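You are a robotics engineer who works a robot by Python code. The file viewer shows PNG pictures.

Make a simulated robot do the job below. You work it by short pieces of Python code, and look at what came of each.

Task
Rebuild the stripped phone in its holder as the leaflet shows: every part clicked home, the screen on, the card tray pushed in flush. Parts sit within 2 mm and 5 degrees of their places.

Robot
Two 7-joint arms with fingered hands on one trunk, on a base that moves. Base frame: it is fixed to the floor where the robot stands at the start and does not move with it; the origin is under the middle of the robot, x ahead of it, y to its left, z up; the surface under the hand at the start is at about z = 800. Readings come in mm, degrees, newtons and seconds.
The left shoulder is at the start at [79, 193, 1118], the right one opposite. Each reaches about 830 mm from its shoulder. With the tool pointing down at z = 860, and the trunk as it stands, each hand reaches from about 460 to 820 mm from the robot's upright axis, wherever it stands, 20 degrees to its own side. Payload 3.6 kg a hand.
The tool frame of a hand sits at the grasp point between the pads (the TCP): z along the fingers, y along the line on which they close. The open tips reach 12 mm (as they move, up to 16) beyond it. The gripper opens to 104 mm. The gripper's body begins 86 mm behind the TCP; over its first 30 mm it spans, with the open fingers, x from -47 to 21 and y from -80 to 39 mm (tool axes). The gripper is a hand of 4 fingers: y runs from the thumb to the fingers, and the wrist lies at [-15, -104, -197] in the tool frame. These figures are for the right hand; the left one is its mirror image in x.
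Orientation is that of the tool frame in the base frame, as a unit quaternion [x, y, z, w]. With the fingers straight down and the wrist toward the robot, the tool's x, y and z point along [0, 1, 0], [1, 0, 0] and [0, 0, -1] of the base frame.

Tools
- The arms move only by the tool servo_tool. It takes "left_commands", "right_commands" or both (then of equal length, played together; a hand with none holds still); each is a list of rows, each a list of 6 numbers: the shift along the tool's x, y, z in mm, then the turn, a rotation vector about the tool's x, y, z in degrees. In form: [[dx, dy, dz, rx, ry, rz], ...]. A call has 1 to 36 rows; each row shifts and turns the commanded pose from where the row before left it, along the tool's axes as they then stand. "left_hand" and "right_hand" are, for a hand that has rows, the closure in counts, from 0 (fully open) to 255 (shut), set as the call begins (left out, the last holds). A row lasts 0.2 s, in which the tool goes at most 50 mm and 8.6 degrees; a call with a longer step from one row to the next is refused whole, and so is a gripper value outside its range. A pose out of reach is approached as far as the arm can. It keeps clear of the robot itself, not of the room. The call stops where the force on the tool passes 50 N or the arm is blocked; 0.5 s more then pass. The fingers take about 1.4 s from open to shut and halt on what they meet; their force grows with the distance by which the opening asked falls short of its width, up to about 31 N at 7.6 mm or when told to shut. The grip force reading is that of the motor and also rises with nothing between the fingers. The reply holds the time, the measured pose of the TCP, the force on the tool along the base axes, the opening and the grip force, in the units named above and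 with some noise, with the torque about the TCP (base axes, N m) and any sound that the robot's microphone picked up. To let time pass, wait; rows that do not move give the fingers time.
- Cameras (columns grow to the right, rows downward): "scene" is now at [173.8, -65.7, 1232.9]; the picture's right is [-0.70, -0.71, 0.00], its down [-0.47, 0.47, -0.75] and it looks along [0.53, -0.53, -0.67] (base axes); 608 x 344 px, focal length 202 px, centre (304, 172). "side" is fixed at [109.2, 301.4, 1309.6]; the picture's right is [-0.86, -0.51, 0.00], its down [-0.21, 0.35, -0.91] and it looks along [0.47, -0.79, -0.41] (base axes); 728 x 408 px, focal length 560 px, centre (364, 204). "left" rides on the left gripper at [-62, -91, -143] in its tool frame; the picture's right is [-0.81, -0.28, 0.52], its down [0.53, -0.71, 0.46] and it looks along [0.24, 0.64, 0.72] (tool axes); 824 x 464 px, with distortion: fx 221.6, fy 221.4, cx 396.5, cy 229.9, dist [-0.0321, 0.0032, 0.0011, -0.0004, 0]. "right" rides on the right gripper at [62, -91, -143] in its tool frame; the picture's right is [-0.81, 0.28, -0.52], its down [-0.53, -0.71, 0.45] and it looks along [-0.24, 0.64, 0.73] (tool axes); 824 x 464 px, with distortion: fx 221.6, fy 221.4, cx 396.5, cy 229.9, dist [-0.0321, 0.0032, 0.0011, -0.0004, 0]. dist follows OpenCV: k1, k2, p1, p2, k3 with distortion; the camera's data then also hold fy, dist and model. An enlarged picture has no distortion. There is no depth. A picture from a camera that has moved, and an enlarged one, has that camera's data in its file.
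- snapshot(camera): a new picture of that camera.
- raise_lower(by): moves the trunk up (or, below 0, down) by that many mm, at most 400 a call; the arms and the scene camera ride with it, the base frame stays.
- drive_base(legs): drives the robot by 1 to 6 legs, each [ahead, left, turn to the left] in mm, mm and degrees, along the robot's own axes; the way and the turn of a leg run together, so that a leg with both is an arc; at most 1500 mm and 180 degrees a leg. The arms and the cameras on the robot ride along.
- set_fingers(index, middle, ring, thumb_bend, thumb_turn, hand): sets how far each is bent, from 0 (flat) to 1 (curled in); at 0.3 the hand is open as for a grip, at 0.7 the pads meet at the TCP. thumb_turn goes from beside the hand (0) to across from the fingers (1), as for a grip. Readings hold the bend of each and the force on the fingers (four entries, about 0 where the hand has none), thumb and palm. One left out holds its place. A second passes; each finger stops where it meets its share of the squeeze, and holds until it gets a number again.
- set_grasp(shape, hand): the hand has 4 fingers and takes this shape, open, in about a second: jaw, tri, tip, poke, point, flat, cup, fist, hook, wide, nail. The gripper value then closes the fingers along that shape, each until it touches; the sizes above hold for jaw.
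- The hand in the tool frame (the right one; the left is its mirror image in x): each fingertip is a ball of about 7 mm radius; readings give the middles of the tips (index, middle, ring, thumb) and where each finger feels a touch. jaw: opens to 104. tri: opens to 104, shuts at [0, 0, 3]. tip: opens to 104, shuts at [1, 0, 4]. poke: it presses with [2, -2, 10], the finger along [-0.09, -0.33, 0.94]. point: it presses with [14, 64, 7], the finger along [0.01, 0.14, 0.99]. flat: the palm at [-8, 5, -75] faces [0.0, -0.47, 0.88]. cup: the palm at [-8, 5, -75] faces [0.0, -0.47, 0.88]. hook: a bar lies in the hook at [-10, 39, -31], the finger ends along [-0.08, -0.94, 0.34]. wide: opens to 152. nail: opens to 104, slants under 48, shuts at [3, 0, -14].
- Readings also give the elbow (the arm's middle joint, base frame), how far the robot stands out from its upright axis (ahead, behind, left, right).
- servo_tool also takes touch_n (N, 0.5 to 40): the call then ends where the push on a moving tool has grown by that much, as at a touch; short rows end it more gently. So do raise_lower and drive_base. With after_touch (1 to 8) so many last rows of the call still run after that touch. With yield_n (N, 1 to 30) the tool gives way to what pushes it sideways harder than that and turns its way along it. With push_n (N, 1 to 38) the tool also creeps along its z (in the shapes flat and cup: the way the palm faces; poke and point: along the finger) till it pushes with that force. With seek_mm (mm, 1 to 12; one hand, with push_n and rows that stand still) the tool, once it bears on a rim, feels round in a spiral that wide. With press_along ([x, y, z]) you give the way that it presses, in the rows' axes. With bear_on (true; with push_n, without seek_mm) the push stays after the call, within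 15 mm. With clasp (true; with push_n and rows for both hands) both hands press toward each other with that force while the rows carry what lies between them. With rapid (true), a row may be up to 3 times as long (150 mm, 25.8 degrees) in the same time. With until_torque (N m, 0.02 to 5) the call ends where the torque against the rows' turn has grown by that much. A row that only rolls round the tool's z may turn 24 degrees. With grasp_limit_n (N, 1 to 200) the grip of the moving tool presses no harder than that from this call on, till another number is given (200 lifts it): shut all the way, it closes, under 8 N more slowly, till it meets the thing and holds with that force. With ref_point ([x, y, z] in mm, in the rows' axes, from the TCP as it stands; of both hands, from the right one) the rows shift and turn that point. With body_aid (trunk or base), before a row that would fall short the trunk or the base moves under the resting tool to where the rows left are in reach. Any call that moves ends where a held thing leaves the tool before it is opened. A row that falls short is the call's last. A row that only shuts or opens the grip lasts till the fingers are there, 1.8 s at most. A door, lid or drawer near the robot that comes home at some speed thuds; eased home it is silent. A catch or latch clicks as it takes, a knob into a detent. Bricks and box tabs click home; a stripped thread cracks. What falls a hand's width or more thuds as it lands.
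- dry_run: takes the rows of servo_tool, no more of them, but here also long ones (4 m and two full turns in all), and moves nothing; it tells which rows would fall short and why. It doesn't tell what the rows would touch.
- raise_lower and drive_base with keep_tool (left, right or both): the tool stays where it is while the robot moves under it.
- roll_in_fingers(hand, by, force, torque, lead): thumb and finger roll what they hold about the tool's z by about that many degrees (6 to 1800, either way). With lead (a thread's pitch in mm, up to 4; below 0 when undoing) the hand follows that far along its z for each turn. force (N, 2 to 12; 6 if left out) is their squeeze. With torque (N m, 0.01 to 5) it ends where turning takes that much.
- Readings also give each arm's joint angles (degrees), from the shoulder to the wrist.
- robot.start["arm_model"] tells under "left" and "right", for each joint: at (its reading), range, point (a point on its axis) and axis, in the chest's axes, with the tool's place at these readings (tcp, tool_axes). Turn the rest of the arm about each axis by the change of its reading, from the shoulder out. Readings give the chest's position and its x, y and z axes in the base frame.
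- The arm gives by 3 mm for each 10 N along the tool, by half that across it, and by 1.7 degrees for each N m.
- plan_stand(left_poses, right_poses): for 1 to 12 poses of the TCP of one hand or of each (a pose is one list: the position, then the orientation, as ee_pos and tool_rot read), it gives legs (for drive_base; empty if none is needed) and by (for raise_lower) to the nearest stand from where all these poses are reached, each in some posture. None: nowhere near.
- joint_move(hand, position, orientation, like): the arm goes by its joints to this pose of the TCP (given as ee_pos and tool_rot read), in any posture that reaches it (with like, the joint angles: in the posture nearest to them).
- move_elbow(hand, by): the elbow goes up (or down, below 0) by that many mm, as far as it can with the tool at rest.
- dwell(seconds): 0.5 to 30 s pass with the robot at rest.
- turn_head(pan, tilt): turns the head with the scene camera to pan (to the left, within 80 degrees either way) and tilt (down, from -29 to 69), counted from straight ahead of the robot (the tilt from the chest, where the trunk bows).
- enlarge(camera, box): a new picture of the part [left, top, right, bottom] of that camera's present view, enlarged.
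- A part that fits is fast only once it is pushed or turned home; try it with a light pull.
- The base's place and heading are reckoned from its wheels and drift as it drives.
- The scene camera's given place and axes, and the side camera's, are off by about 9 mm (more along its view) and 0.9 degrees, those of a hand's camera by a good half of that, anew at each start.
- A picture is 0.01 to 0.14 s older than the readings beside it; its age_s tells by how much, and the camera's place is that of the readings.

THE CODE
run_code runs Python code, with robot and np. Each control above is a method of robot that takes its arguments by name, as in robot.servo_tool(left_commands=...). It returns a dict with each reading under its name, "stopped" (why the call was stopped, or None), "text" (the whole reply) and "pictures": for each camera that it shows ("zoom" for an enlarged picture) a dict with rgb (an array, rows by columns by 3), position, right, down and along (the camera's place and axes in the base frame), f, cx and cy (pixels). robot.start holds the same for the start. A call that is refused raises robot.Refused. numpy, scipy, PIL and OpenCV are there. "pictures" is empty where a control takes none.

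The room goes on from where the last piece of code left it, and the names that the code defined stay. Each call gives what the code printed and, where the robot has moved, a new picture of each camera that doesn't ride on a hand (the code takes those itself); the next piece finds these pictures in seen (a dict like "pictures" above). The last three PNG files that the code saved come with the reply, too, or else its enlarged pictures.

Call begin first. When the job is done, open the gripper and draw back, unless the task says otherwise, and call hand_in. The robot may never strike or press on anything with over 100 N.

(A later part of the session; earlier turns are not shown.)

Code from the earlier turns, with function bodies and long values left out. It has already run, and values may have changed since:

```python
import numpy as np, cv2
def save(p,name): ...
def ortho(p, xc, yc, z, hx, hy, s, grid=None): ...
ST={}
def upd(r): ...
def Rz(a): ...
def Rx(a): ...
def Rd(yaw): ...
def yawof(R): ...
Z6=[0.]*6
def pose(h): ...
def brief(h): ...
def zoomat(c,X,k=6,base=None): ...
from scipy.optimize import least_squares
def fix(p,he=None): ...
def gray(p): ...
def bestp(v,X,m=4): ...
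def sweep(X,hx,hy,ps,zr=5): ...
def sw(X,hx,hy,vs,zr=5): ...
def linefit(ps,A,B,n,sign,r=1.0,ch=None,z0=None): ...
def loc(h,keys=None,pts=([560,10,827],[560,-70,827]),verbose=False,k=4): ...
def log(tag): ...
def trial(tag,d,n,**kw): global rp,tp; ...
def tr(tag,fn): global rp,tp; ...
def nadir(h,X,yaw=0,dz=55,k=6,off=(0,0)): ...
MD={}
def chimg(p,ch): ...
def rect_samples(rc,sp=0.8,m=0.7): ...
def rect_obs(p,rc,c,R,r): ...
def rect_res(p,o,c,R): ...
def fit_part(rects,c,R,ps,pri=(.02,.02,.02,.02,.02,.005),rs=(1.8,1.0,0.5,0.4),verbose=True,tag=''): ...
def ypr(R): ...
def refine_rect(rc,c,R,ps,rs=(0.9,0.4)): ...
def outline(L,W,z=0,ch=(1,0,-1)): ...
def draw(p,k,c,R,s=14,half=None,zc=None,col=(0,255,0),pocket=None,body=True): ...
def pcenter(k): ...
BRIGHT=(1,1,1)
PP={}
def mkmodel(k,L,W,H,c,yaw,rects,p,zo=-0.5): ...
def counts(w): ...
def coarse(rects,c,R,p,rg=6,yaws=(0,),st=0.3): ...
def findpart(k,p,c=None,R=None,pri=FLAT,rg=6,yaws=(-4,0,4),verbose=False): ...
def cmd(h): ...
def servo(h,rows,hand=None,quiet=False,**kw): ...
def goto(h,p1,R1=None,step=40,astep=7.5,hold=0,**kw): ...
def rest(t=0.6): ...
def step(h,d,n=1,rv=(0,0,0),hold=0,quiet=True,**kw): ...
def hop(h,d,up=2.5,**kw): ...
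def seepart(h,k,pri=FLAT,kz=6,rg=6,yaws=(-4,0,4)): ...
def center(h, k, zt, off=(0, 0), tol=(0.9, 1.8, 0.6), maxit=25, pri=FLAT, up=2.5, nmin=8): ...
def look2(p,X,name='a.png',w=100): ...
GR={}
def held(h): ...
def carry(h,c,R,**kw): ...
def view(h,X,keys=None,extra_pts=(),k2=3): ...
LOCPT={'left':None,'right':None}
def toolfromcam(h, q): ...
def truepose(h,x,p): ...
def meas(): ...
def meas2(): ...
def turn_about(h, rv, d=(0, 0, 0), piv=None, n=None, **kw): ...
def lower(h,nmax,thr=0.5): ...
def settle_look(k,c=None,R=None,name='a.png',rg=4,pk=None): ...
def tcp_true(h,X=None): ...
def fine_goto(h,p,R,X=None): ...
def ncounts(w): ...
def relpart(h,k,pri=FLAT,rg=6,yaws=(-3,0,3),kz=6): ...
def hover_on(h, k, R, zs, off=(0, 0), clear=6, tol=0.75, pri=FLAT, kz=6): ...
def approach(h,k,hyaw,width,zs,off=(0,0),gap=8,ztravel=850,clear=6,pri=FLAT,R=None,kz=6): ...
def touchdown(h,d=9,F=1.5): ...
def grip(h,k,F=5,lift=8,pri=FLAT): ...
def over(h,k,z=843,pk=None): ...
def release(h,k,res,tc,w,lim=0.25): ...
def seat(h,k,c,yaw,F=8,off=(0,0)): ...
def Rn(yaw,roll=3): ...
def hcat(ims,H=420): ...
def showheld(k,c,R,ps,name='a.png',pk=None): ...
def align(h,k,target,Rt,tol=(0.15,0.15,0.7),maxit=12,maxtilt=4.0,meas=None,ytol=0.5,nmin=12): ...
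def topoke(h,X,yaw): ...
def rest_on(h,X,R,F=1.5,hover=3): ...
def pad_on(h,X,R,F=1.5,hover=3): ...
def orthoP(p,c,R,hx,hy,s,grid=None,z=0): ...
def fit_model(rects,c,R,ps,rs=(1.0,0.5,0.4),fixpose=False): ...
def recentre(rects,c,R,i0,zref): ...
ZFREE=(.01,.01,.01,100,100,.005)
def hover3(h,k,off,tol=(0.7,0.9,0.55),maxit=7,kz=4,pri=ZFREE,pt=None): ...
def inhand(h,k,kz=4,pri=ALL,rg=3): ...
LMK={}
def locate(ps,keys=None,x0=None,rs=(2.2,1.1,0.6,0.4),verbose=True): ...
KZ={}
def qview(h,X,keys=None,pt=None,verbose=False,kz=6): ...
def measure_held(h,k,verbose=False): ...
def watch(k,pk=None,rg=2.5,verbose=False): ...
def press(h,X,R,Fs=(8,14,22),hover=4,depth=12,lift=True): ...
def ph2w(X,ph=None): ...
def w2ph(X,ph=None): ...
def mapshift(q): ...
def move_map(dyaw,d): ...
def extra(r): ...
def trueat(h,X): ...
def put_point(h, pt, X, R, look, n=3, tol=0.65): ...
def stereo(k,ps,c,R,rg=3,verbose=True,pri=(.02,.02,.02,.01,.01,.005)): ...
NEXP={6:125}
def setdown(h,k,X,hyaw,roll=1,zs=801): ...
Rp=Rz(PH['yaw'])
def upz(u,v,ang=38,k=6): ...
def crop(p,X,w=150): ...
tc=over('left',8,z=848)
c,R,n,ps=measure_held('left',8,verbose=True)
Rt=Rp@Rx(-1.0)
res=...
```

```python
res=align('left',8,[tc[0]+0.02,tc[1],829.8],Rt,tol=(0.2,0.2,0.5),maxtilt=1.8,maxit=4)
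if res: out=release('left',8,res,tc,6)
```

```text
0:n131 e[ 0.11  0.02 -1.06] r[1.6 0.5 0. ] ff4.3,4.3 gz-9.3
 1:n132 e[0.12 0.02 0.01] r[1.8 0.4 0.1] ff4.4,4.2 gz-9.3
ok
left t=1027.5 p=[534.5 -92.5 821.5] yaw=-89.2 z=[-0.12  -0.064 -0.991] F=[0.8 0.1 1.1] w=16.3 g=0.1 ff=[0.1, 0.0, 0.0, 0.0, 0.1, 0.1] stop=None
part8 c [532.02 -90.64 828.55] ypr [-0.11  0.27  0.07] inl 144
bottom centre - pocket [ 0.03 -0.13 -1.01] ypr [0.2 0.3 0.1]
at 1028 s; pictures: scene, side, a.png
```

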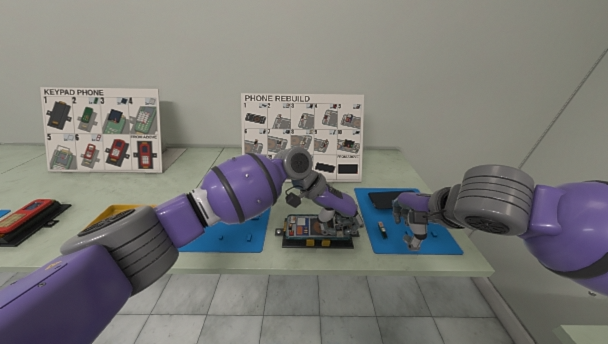

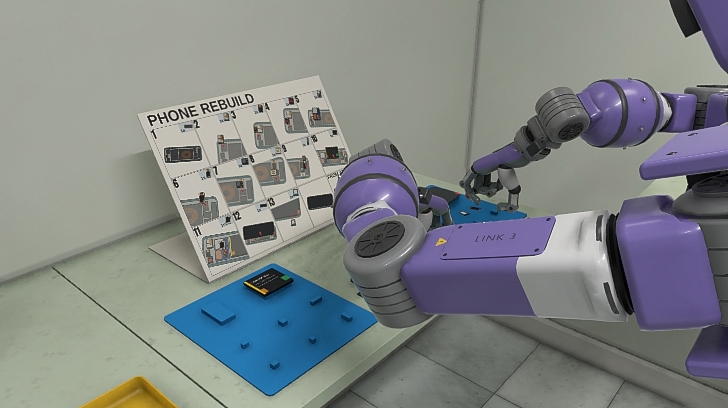

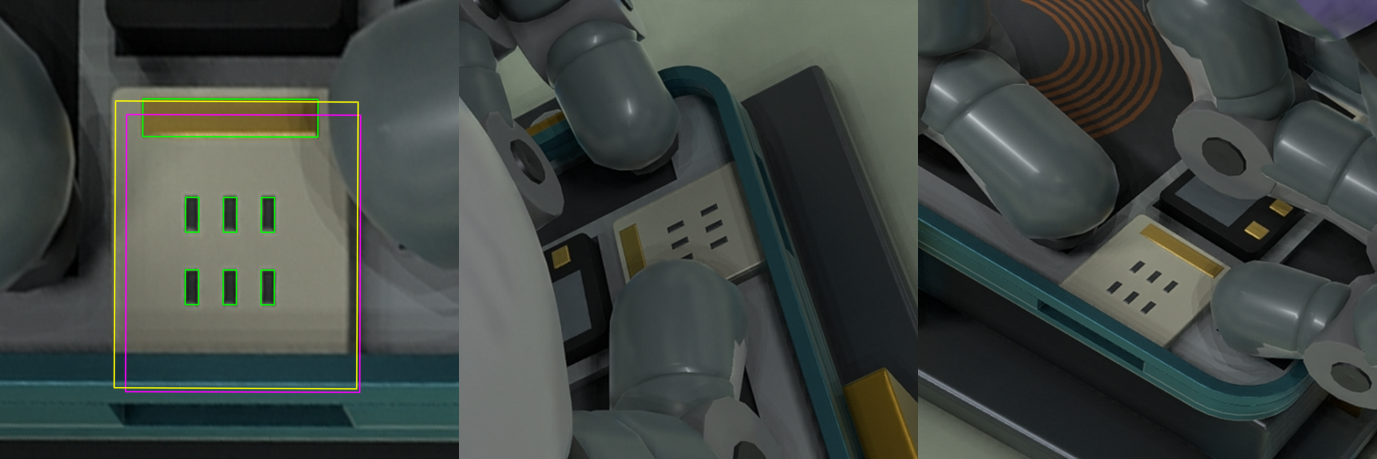

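```python
PP[8]=(out[0],out[1]); FREE=[10,9]
X=PP[8][0].copy()+[1,0,0]
topoke('left',X,-60)
press('left',X,Rd(-60)@Rx(-10))
c,R,ps=watch(8)
print(c); showheld(8,c,R,ps)
```

```text
left t=1039.8 p=[533.4 -87.2 838.1] yaw=-60.2 z=[ 0.089 -0.15  -0.985] F=[-0.9  1.   2.3] w=0.0 g=0.0 ff=[2.4, 0.1, 0.0, 0.0, 0.0, 0.0] stop=stopped in row 18 (left hand): the force on the tool changed by as much as  heard: snap | 
SNAP
  n 148 off [-0.09  0.01 -1.03] ypr [ 0.   0.1 -0.2] ff 0.1 0.1
[531.894 -90.485 828.532]
at 1042 s; pictures: scene, side, a.png
```

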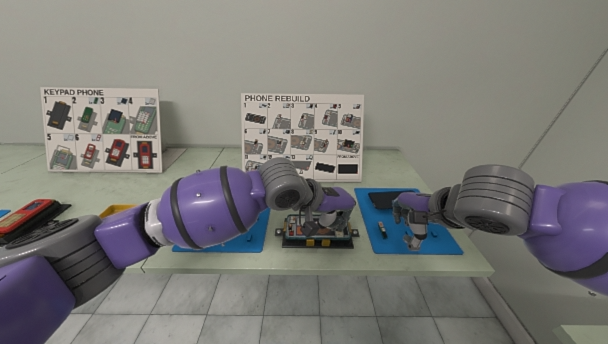

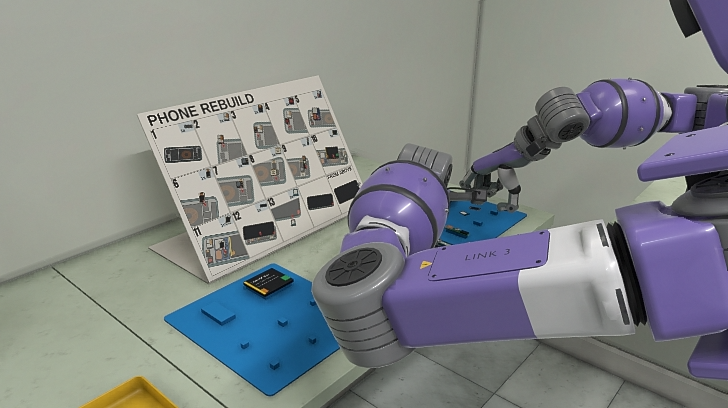

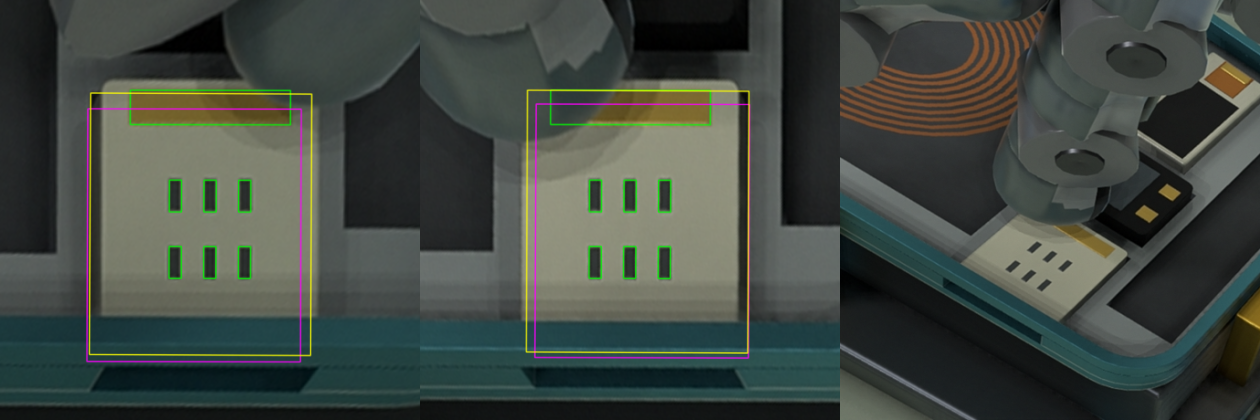

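```python
LMK[8]=PP[8]; SLOTV=ps
RV=np.array([[0,0,1],[0,1,0],[-1,0,0.]]).T
ims=[]
for uu in(519.4,520.2):
    c0=ph2w([uu,-90.63,827.0])
    ims.append(np.hstack([np.clip(orthoP(q,c0,Rp@RV,7,13,24,1).astype(float)*1.6,0,255) for q in ps]))
save(np.vstack(ims),'a.png'); print([q['position'] for q in ps])
```

```text
[array([424.113, -22.415, 975.866]), array([ 422.72 , -153.522, 1009.234])]
at 1042 s; pictures: a.png
```

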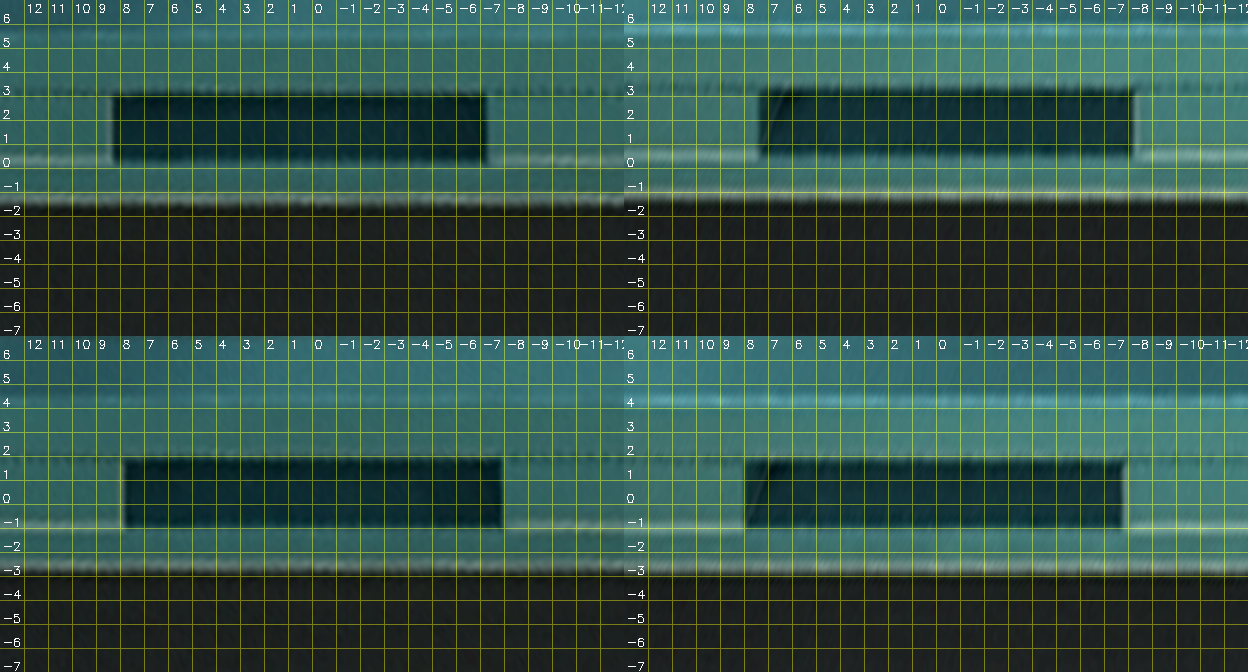

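```python
goto('left',[540,-40,900],Rd(-40),quiet=True); goto('left',[560,60,910],Rd(0),quiet=True)
upd(robot.set_grasp(shape='nail',hand='left')); servo('left',[Z6]*3,hand=170,quiet=True)
X=np.array([560,-208,814.])
goto('right',[560,-250,890],Rd(0),quiet=True)
V9=[nadir('right',X,0,dz=45,k=4.5), nadir('right',X,0,dz=45,k=4.5,off=(-90,0)), nadir('right',X,30,dz=45,k=4.5,off=(-20,-90)), nadir('right',X,0,dz=55,k=4.5,off=(-30,80))]
save(np.hstack([ortho(p,X[0],X[1],X[2],34,14,12,2) for p in V9]),'a.png')
```

```text
at 1056 s; pictures: scene, side, a.png
```

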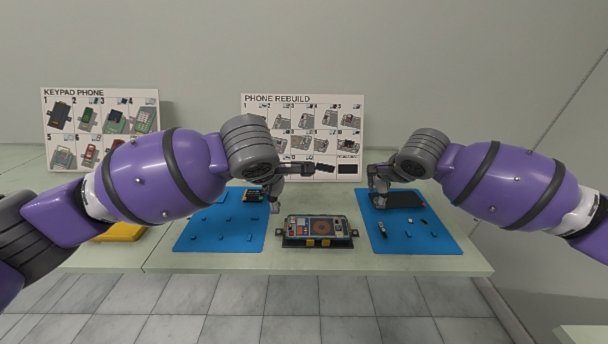

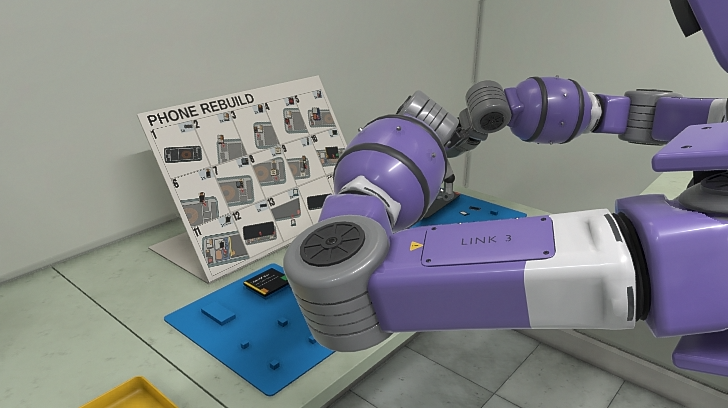

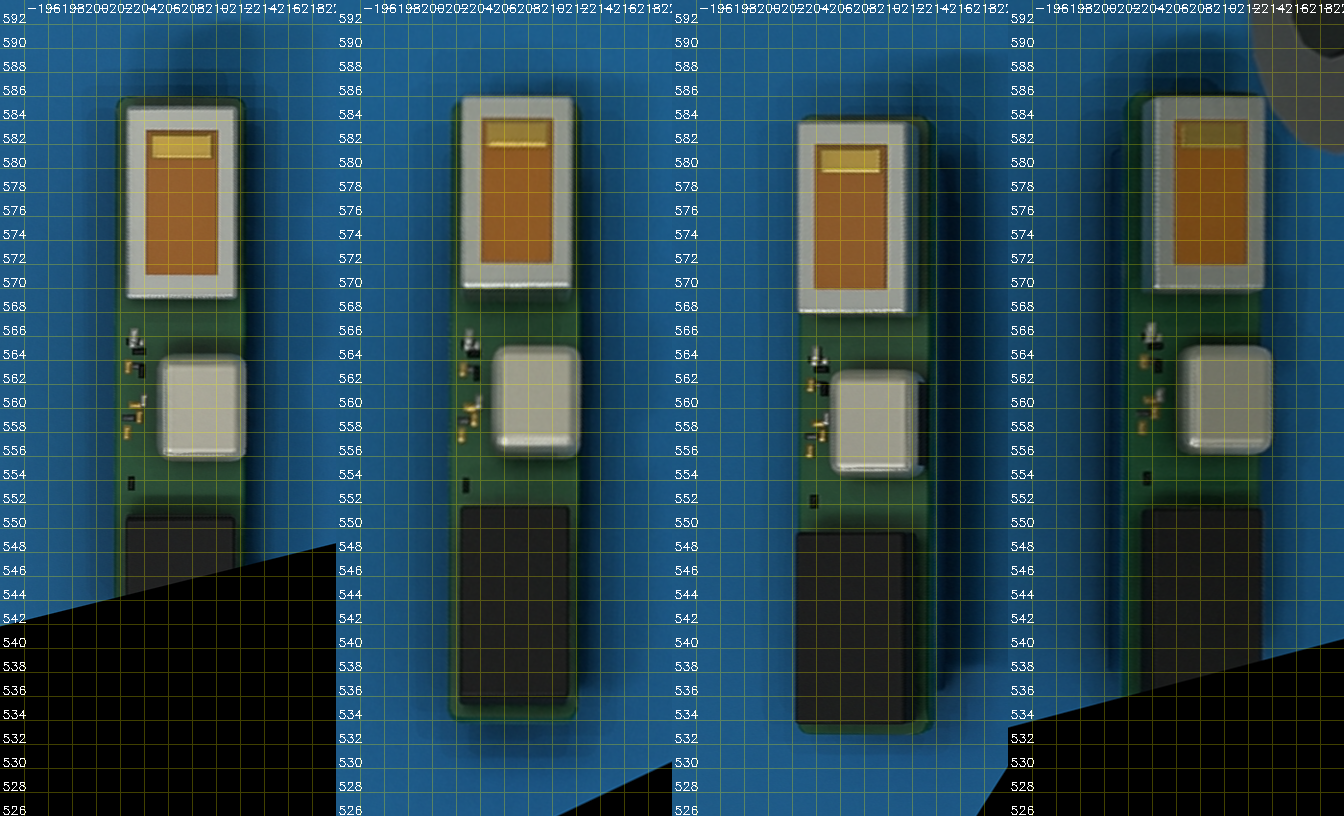

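```python
def fit_model2(rects,c,R,ps,rs=(0.9,0.5,0.35),i0=0,init=None):
    rects=[dict(r,r=list(r['r']),z=r.get('z',0)) for r in rects]
    cs=[coarse([rects[i] for i in (init or [i0])],np.array(c,float),R,p,4)[0] for p in ps]; nv=len(ps)
    for r in rs:
        O=[[rect_obs(p,rc,cs[j],R,r) for j,p in enumerate(ps)] for rc in rects]
        def f(x):
            R2=Rz(x[0])@R; out=[x*0.02,[100*x[1+2*nv+5*i0+4]],x[1:3]*100]
            for i,oo in enumerate(O):
                d=x[1+2*nv+5*i:6+2*nv+5*i]
                for j,(dd,P,Nn,E) in enumerate(oo):
                    if len(E)==0: continue
                    out.append(rect_res(ps[j],(dd,P+np.abs(Nn)*d[E][:,None]+[0,0,d[4]],Nn,E),cs[j]+[x[1+2*j],x[2+2*j],0],R2))
            return np.concatenate(out)
        s=least_squares(f,np.zeros(1+2*nv+5*len(rects)),loss='cauchy',f_scale=max(0.06,r/5)); x=s.x
        R=Rz(x[0])@R; cs=[cs[j]+[x[1+2*j],x[2+2*j],0] for j in range(nv)]
        for i,rc in enumerate(rects):
            d=x[1+2*nv+5*i:6+2*nv+5*i]; rc['r']=[round(float(a),2) for a in np.array(rc['r'])+d[:4]]; rc['z']=round(float(rc['z']+d[4]),2)
    print('med %.3f'%np.median(np.abs(s.fun)),'yaw',ypr(R)[0],np.round(cs,1))
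    for rc in rects: print('  ',rc['r'],rc['z'])
    return rects,cs,R
GREEN=(0,1,-1)
r9=[{'r':[11.2,23.2,-3,3],'z':0,'ch':(1,-0.3,-0.7)},{'r':[9.2,25.1,-4.6,4.6],'z':-0.1,'ch':BRIGHT},{'r':[-25.9,25.9,-5.4,5.4],'z':-2.6,'ch':(0.3,0.7,-1),'m':1.5,'thr':5},{'r':[-25,-9,-4.6,4.6],'z':0,'ch':(0.6,-1,0.4),'thr':3},{'r':[-4.3,4.3,-5.3,1.9],'z':0,'ch':BRIGHT,'m':1.5}]
r9,cs,R=fit_model2(r9,[560,-209.1,814.5],Rz(-0.2),V9,init=[0,1])
MD[9]={'L':52,'W':11,'H':3.6,'rects':r9}
save(np.hstack([draw(p,9,c,R,s=12,half=30)[:,200:520] for p,c in zip(V9,cs)]),'a.png')
```

```text
med 0.021 yaw -0.21655176632630802 [[ 559.6 -208.9  814.5]
 [ 560.4 -208.8  814.5]
 [ 558.3 -208.9  814.5]
 [ 560.4 -210.5  814.5]]
   [11.48, 23.5, -3.15, 2.81] -0.0
   [9.55, 25.44, -4.77, 4.36] -0.34
   [-25.74, 26.57, -5.76, 5.37] -2.95
   [-24.72, -8.66, -4.76, 4.44] -0.23
   [-3.66, 4.86, -5.61, 1.34] -0.63
at 1056 s; pictures: a.png
```

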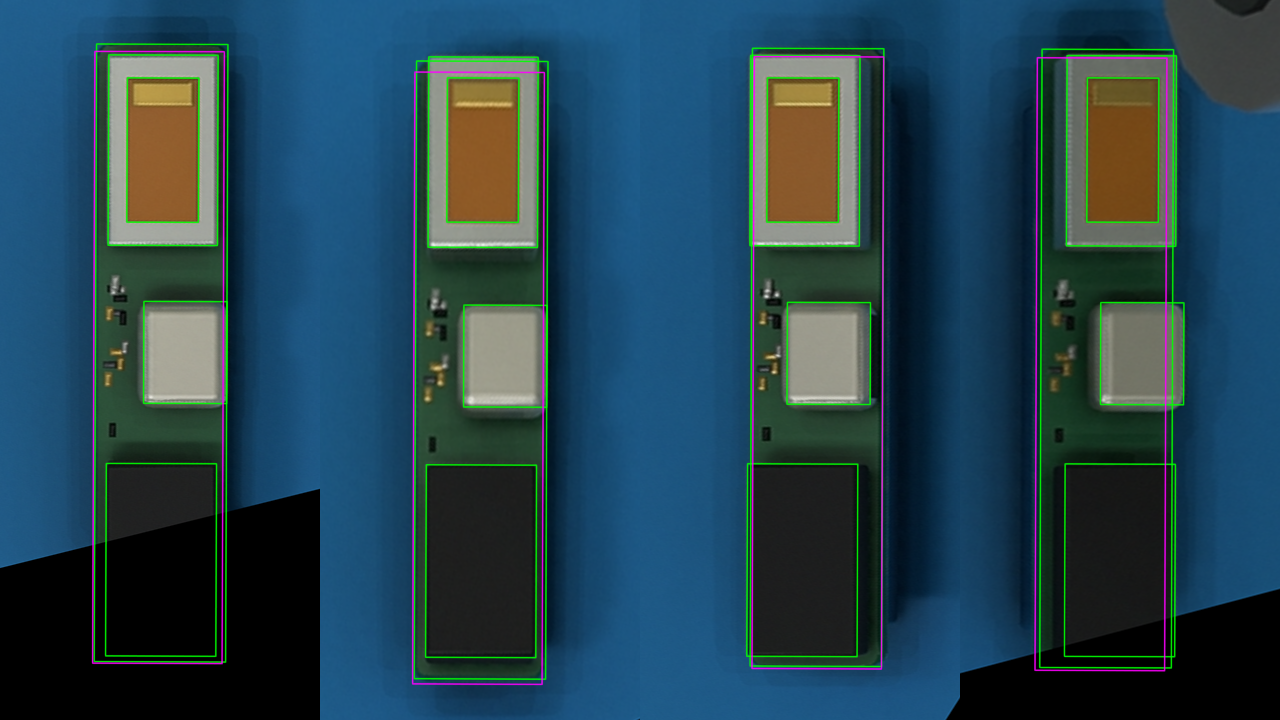

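```python
r9c,c9=recentre(r9,np.array([559.6,-209,814.6]),R,2,0.0)
r9c[2]['r']=[-26.05,26.05,-5.53,5.53]
MD[9]={'L':52,'W':11,'H':3.65,'rects':[r9c[0],r9c[1],r9c[2],r9c[3]]}; PP[9]=(c9,R); KZ[9]=4; print(c9,MD[9])
goto('right',[600,-260,900],Rd(0),quiet=True)
goto('left',[600,-20,930],Rd(0),quiet=True)
goto('right',[640,-190,880],Rd(70)@Rx(-35),quiet=True); print(brief('right'))
ims=[]
for cnt in(160,138,128,118,108):
    servo('left',[Z6]*3,hand=cnt,quiet=True); rest(0.5); print(cnt,ST['left_width'],ST['left_fingertips'][0],ST['left_fingertips'][3],ST['left_bend'])
    tp,tR=pose('left'); q=fix(zoomat('right',tp+[0,0,15],2.5))
    RS=np.array([[0,0,1],[-1,0,0],[0,-1,0.]]).T
    ims.append(orthoP(q,tp+tR@[-3,0,-15],RS,22,60,6,5))
print(q['position']-tp)
save(np.vstack(ims),'a.png')
```

```text
[ 560.014 -209.197  814.6  ] {'L': 52, 'W': 11, 'H': 3.65, 'rects': [{'r': [np.float64(11.06), np.float64(23.08), np.float64(-2.96), np.float64(3.0)], 'z': -0.0, 'ch': (1, -0.3, -0.7)}, {'r': [np.float64(9.14), np.float64(25.02), np.float64(-4.57), np.float64(4.56)], 'z': -0.34, 'ch': (1, 1, 1)}, {'r': [-26.05, 26.05, -5.53, 5.53], 'z': -2.95, 'ch': (0.3, 0.7, -1), 'm': 1.5, 'thr': 5}, {'r': [np.float64(-25.14), np.float64(-9.08), np.float64(-4.56), np.float64(4.64)], 'z': -0.23, 'ch': (0.6, -1, 0.4), 'thr': 3}]}
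right t=1060.1 p=[ 640.8 -189.1  879.8] yaw=69.6 z=[ 0.202  0.538 -0.819] F=[ 0.7  0.3 -0.5] w=35.1 g=0.0 ff=[0.0, 0.1, 0.1, 0.0, 0.0, 0.1] stop=None
160 39.5 [-2.6, 27.3, -13.6] [-0.4, -26.6, -14.6] [0.65, 0.93, 0.95, 0.44, 1.0]
138 47.5 [-2.0, 30.6, -13.3] [-0.7, -30.6, -14.2] [0.6, 0.93, 0.95, 0.39, 1.0]
128 51.0 [0.4, 33.3, -12.5] [0.0, -33.8, -11.7] [0.57, 0.93, 0.95, 0.38, 1.0]
118 55.3 [-0.5, 35.7, -9.0] [-0.2, -36.5, -8.7] [0.54, 0.93, 0.95, 0.38, 1.0]
108 60.0 [-0.2, 36.6, -4.9] [0.2, -37.9, -6.0] [0.51, 0.93, 0.95, 0.38, 1.0]
[ -71.509 -279.77    19.166]
at 1067 s; pictures: scene, side, a.png
```

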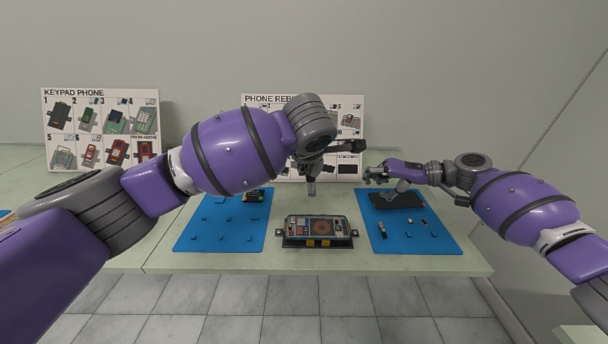

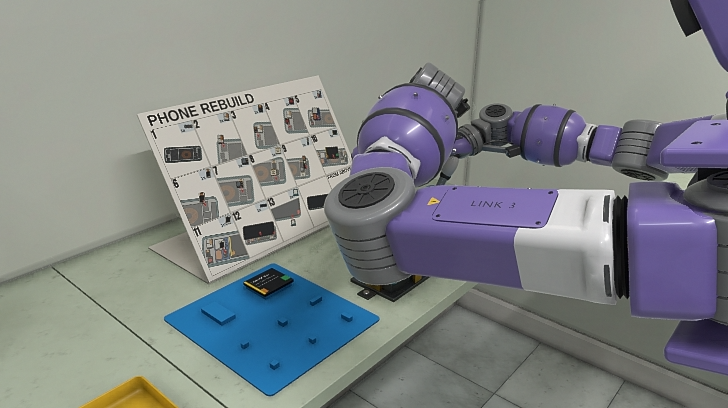

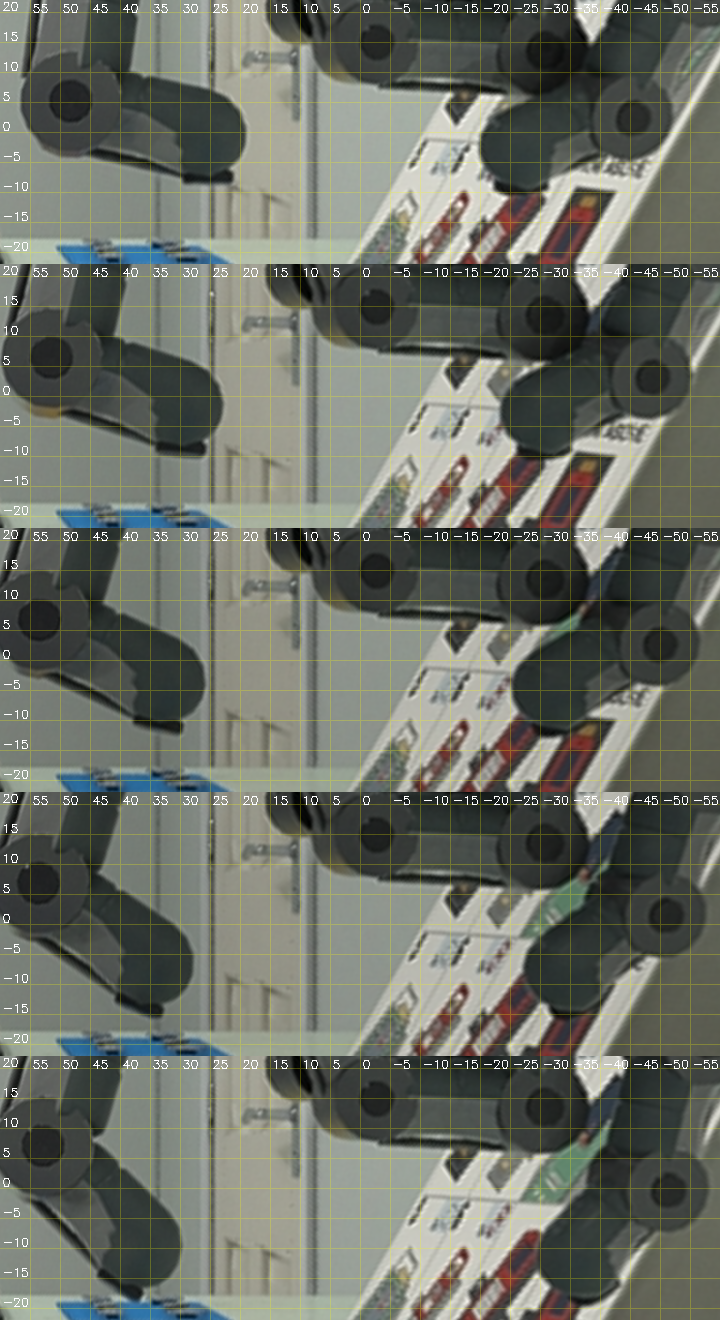

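```python
goto('right',[600,-300,920],Rd(30),quiet=True); goto('right',[560,-400,930],Rd(0),quiet=True)
servo('left',[Z6]*3,hand=136,quiet=True)
NW=np.array([-2.5,-0.3,-5.4])
c,R=PP[9]; Rh=Rd(ypr(R)[0]); T=c+[0,0,12]-Rh@NW
goto('left',[T[0],T[1],870],Rh,quiet=True); goto('left',T,Rh,quiet=True,step=15)
for it in range(5):
    c2,R2,n,tp,tR,p=relpart('left',9,ZFREE,kz=4,yaws=(0,)); e=c2+[0,0,3.0]-(tp+tR@NW); print(n,np.round(c2,2),np.round(e,2),ypr(R2)[0]-yawof(tR))
    if np.abs(e).max()<0.6: break
    step('left',e,2)
print(brief('left')); look2(p,c2); save(draw(p,9,c2,R2,s=8),'b.png')
```

```text
136 [ 560.53 -209.84  816.06] [-1.87 -0.21 -6.79] 0.028059202313780965
138 [ 558.73 -209.7   816.15] [ 0.32 -0.1  -0.05] -0.011401215734329714
left t=1076.2 p=[ 559.3 -207.8  814.3] yaw=-0.1 z=[ 0.007  0.002 -1.   ] F=[0.3 0.6 1.2] w=49.1 g=0.0 ff=[0.0, 0.0, 0.0, 0.0, 0.0, 0.0] stop=None
at 1076 s; pictures: scene, side, a.png, b.png
```

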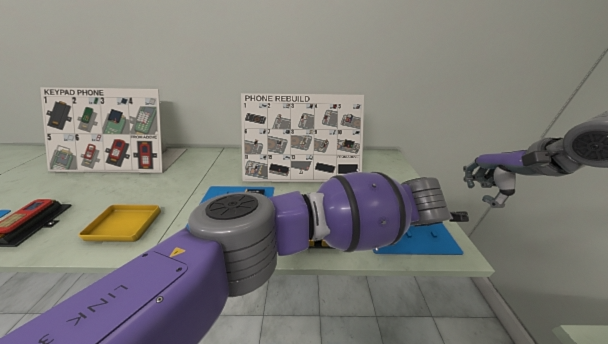

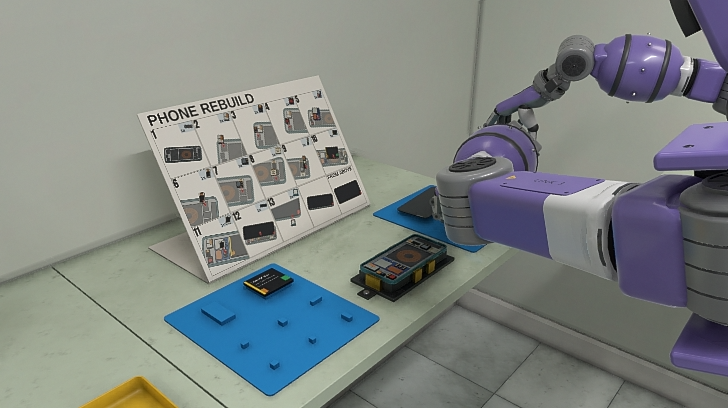

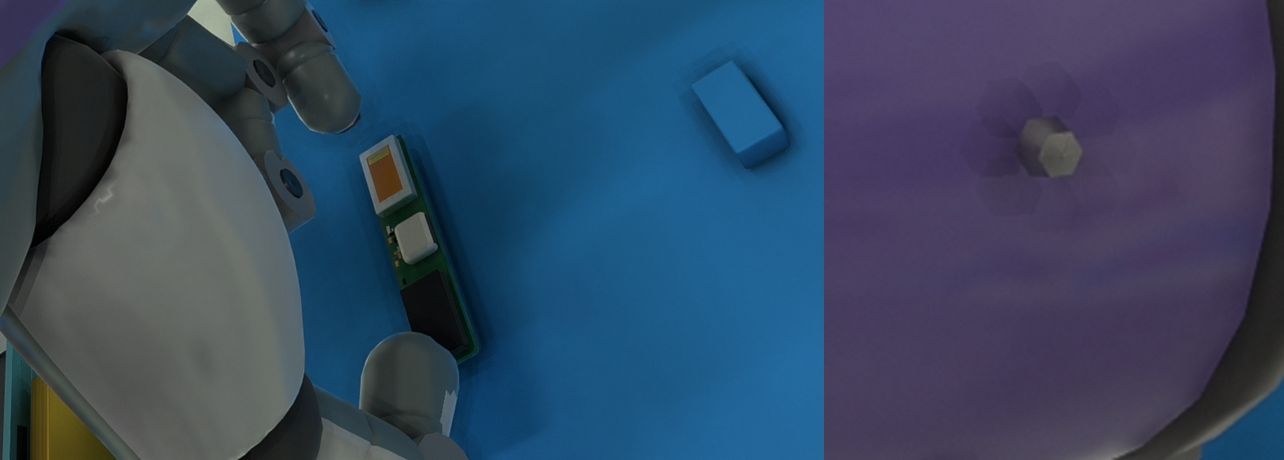

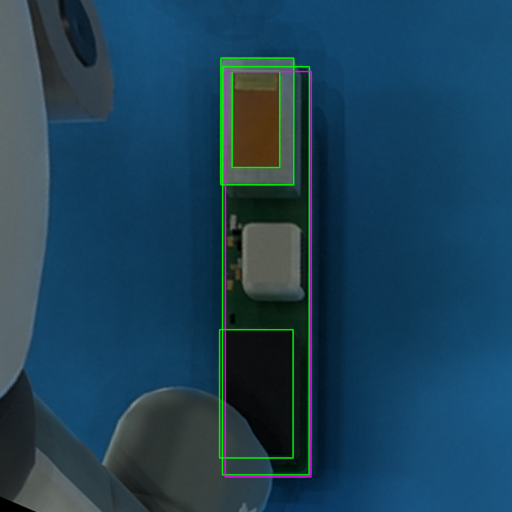

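```python
PP[9]=(c2,R2)
goto('right',[640,-370,900],Rd(50)@Rx(-20),quiet=True); goto('right',[670,-320,865],Rd(70)@Rx(-35),quiet=True); print(brief('right'))
step('left',[0,0,-3.1],6,touch_n=1.5); rest(0.5)
def sideview(h,X,k=3.5,hx=16,hy=45,s=13,yaw=0,gain=1.5):
    q=fix(zoomat(h,X,k)); RS=Rz(yaw)@np.array([[0,0,1],[-1,0,0],[0,-1,0.]]).T
    return np.clip(orthoP(q,np.array(X,float),RS,hx,hy,s,2).astype(float)*gain,0,255),q
im,q=sideview('right',c2+[0,-4,0]); save(im,'a.png'); print(q['position'])
c2,R2,n,tp,tR,p=relpart('left',9,ZFREE,kz=4,yaws=(0,)); print(n,c2,tR.T@(c2-tp),brief('left'))
```

```text
right t=1079.3 p=[ 656.8 -340.9  880.7] yaw=61.1 z=[ 0.224  0.431 -0.874] F=[-0.7 -0.4  0. ] w=35.1 g=0.1 ff=[0.0, 0.0, 0.0, 0.1, 0.1, 0.0] stop=None right hand out of reach, approached as far as the arm can: row 3 (row 3: the arm is stretched; short by 12.0 mm and 4.0 degrees)
right t=1079.3 p=[ 656.8 -340.9  880.7] yaw=61.1 z=[ 0.224  0.431 -0.874] F=[-0.7 -0.4  0. ] w=35.1 g=0.1 ff=[0.0, 0.0, 0.0, 0.1, 0.1, 0.0] stop=None
[ 534.118 -427.983  962.871]
134 [ 559.505 -210.818  816.966] [-1.652  0.152 -5.106] left t=1081.9 p=[ 560.1 -208.   811.1] yaw=-0.1 z=[ 0.007  0.002 -1.   ] F=[ 0.3 -0.4 -0.5] w=49.1 g=0.1 ff=[0.0, 0.1, 0.0, 0.1, 0.0, 0.0] stop=None
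at 1082 s; pictures: scene, side, a.png
```

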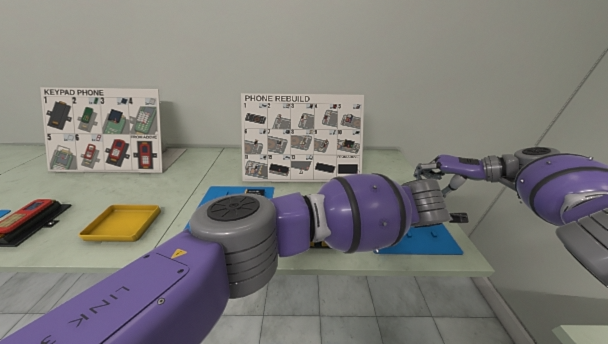

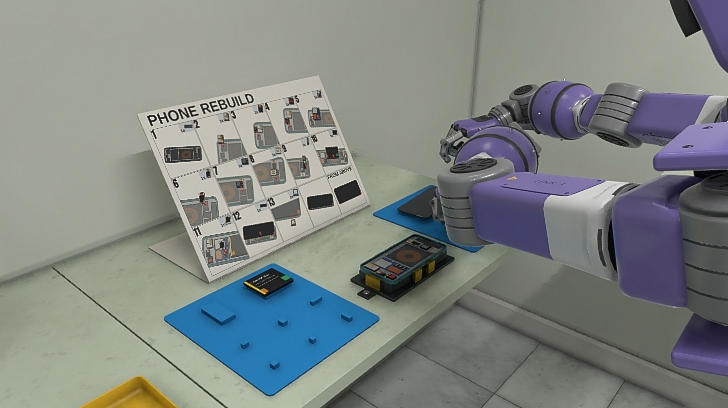

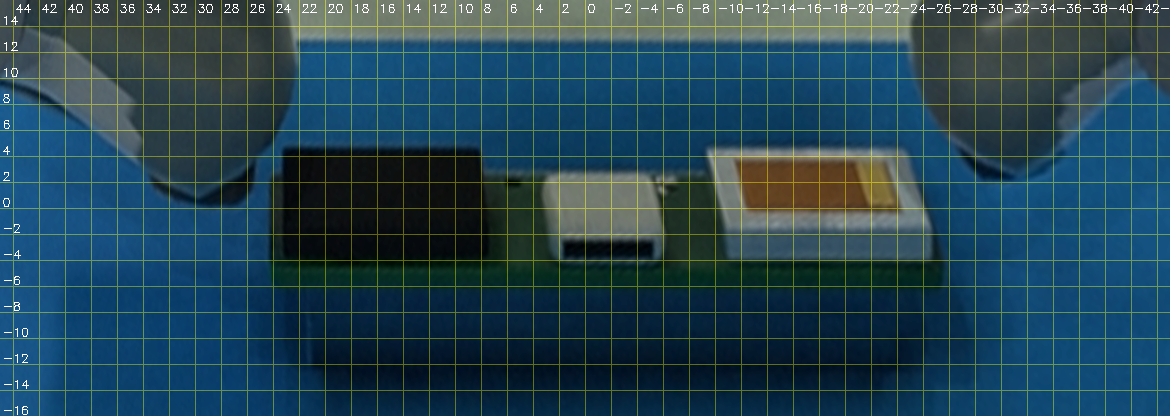

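```python
step('left',[0,0,-3.1],6,touch_n=1.5); rest(0.5)
im,q=sideview('right',PP[9][0]+[0,-4,0]); save(im,'a.png'); print(q['position'])
c2,R2,n,tp,tR,p=relpart('left',9,ZFREE,kz=4,yaws=(0,)); print(n,c2,tR.T@(c2-tp),brief('left'))
T=[]
for i in range(6): rest(0.5); T.append(ST['left_fingertips'])
print(np.mean(T,0)); save(p,'b.png')
```

```text
[ 534.117 -427.983  962.872]
138 [ 561.815 -210.696  815.291] [-1.292  0.168 -8.659] left t=1084.4 p=[ 560.6 -208.   808.1] yaw=-0.1 z=[ 0.007  0.002 -1.   ] F=[ 0.4 -0.2  1.2] w=48.3 g=0.1 ff=[0.0, 0.1, 0.0, 0.1, 0.0, 0.1] stop=None
[[ -1.4  32.1 -14.3]
 [  9.1  -3.7 -47.1]
 [ 24.5  -7.4 -54.6]
 [ -1.8 -31.9 -13.8]]
at 1088 s; pictures: scene, side, a.png, b.png
```

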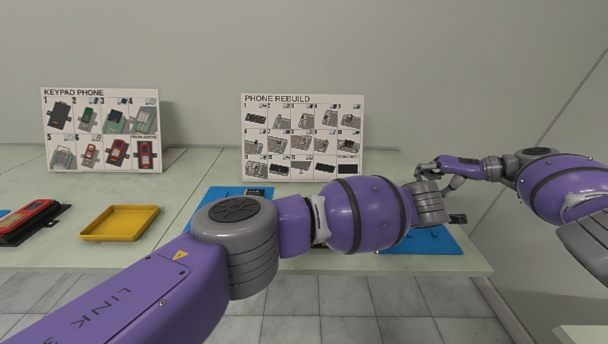

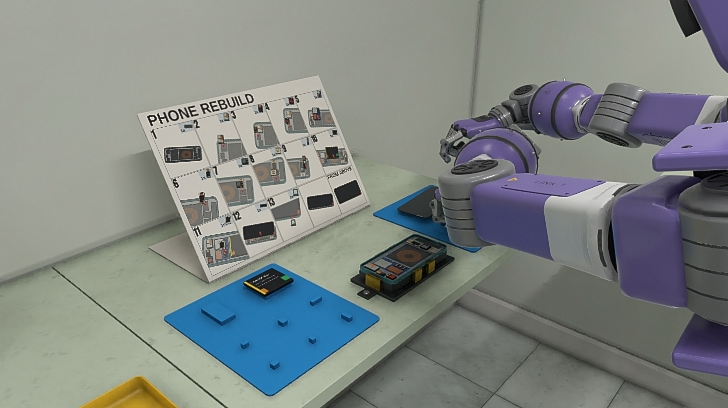

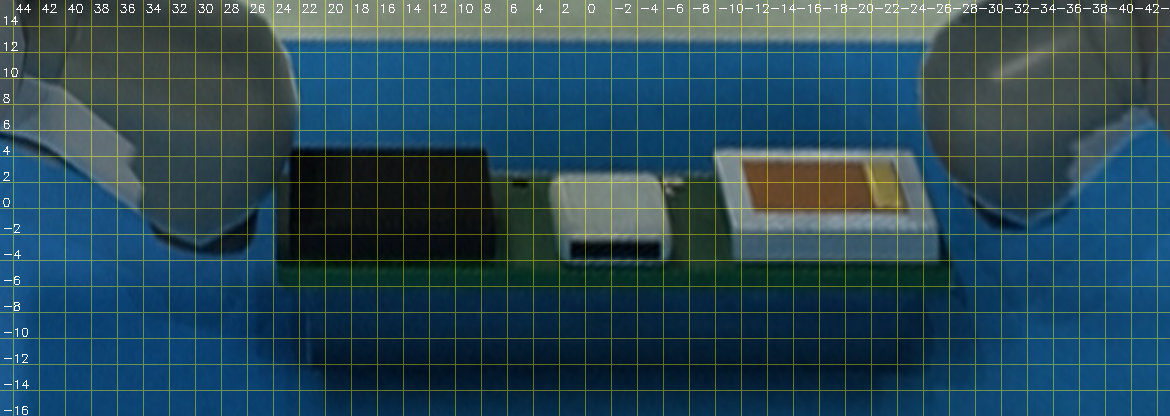

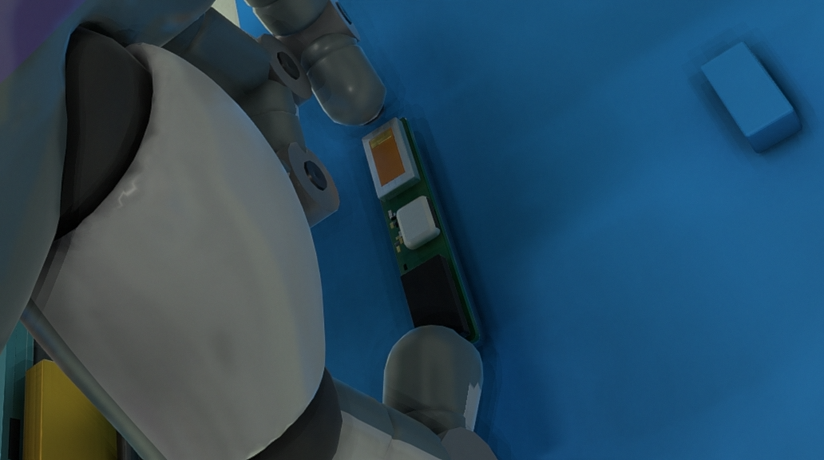

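```python
PP[9]=(c2,R2); MD[9]['H']=4.2
turn_about('left',[0,1.5,0],[0,0,-1.03]); rest(0.5)
im1,q=sideview('right',[559.5,-213.7,816.15])
c2,R2,n,tp,tR,p=relpart('left',9,ZFREE,kz=4,yaws=(0,)); print(n,c2,tR.T@(c2-tp),brief('left')); GR['left']=(tR.T@(c2-tp),tR.T@R2)
servo('left',[Z6]*5,hand=255,grasp_limit_n=4.5,quiet=True); rest(); print(brief('left'))
im2,q=sideview('right',[559.5,-213.7,816.15])
p,c3=inhand('left',9)
save(np.vstack([im1,im2]),'a.png')
```

```text
131 [ 560.551 -210.871  815.591] [-1.282  0.462 -8.525] left t=1089.0 p=[ 560.4 -208.3  807.6] yaw=-0.0 z=[-0.02   0.001 -1.   ] F=[0.7 0.6 0.1] w=48.3 g=0.0 ff=[0.0, 0.1, 0.0, 0.1, 0.1, 0.0] stop=None
left t=1091.1 p=[ 560.3 -208.1  807.6] yaw=-0.1 z=[-0.018 -0.    -1.   ] F=[-0.6  0.2  1.5] w=45.3 g=4.7 ff=[5.4, 0.0, 0.1, 0.0, 5.1, 0.1] stop=None
  in hand 132 [-2.4   0.37 -9.75] ypr [0.7 1.2 0.7] left t=1091.6 p=[ 560.3 -208.1  807.6] yaw=-0.1 z=[-0.018 -0.    -1.   ] F=[-1.   0.2  1.2] w=45.3 g=5.0 ff=[5.5, 0.0, 0.0, 0.0, 5.1, 0.0] stop=None
at 1092 s; pictures: scene, side, a.png
```

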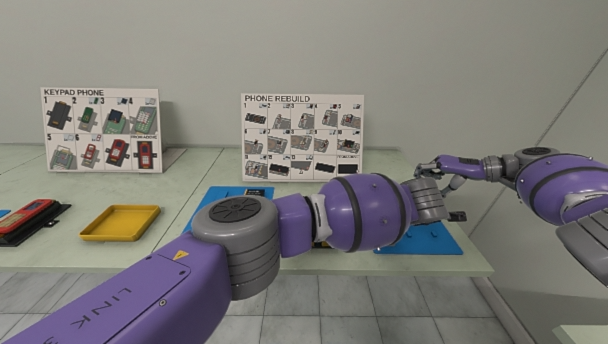

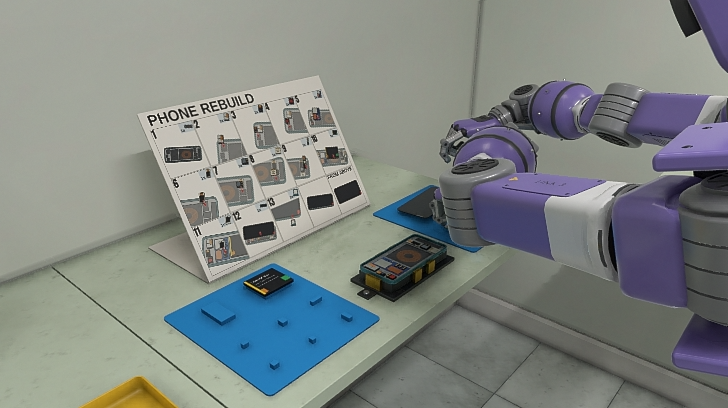

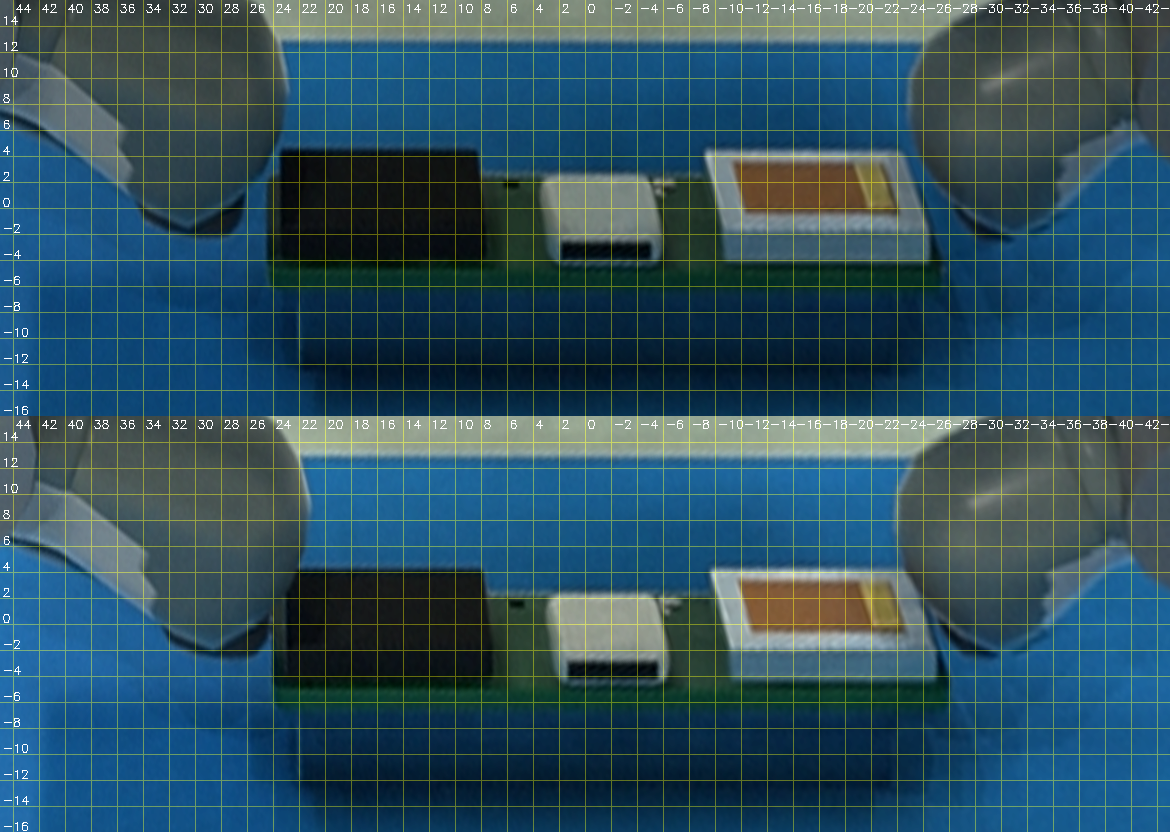

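```python
step('left',[0,0,6],4); p,c3=inhand('left',9)
im2,q=sideview('right',[559.5,-213.7,820.15]); save(im2,'a.png')
```

```text
in hand 130 [ -3.8   -1.27 -12.09] ypr [1.7 3.4 4.4] left t=1093.2 p=[ 559.6 -209.2  813.6] yaw=-0.0 z=[-0.02   0.004 -1.   ] F=[-0.1 -0.1 -0.5] w=45.3 g=4.5 ff=[4.7, 0.0, 0.0, 0.0, 4.7, 0.1] stop=None
at 1093 s; pictures: scene, side, a.png
```

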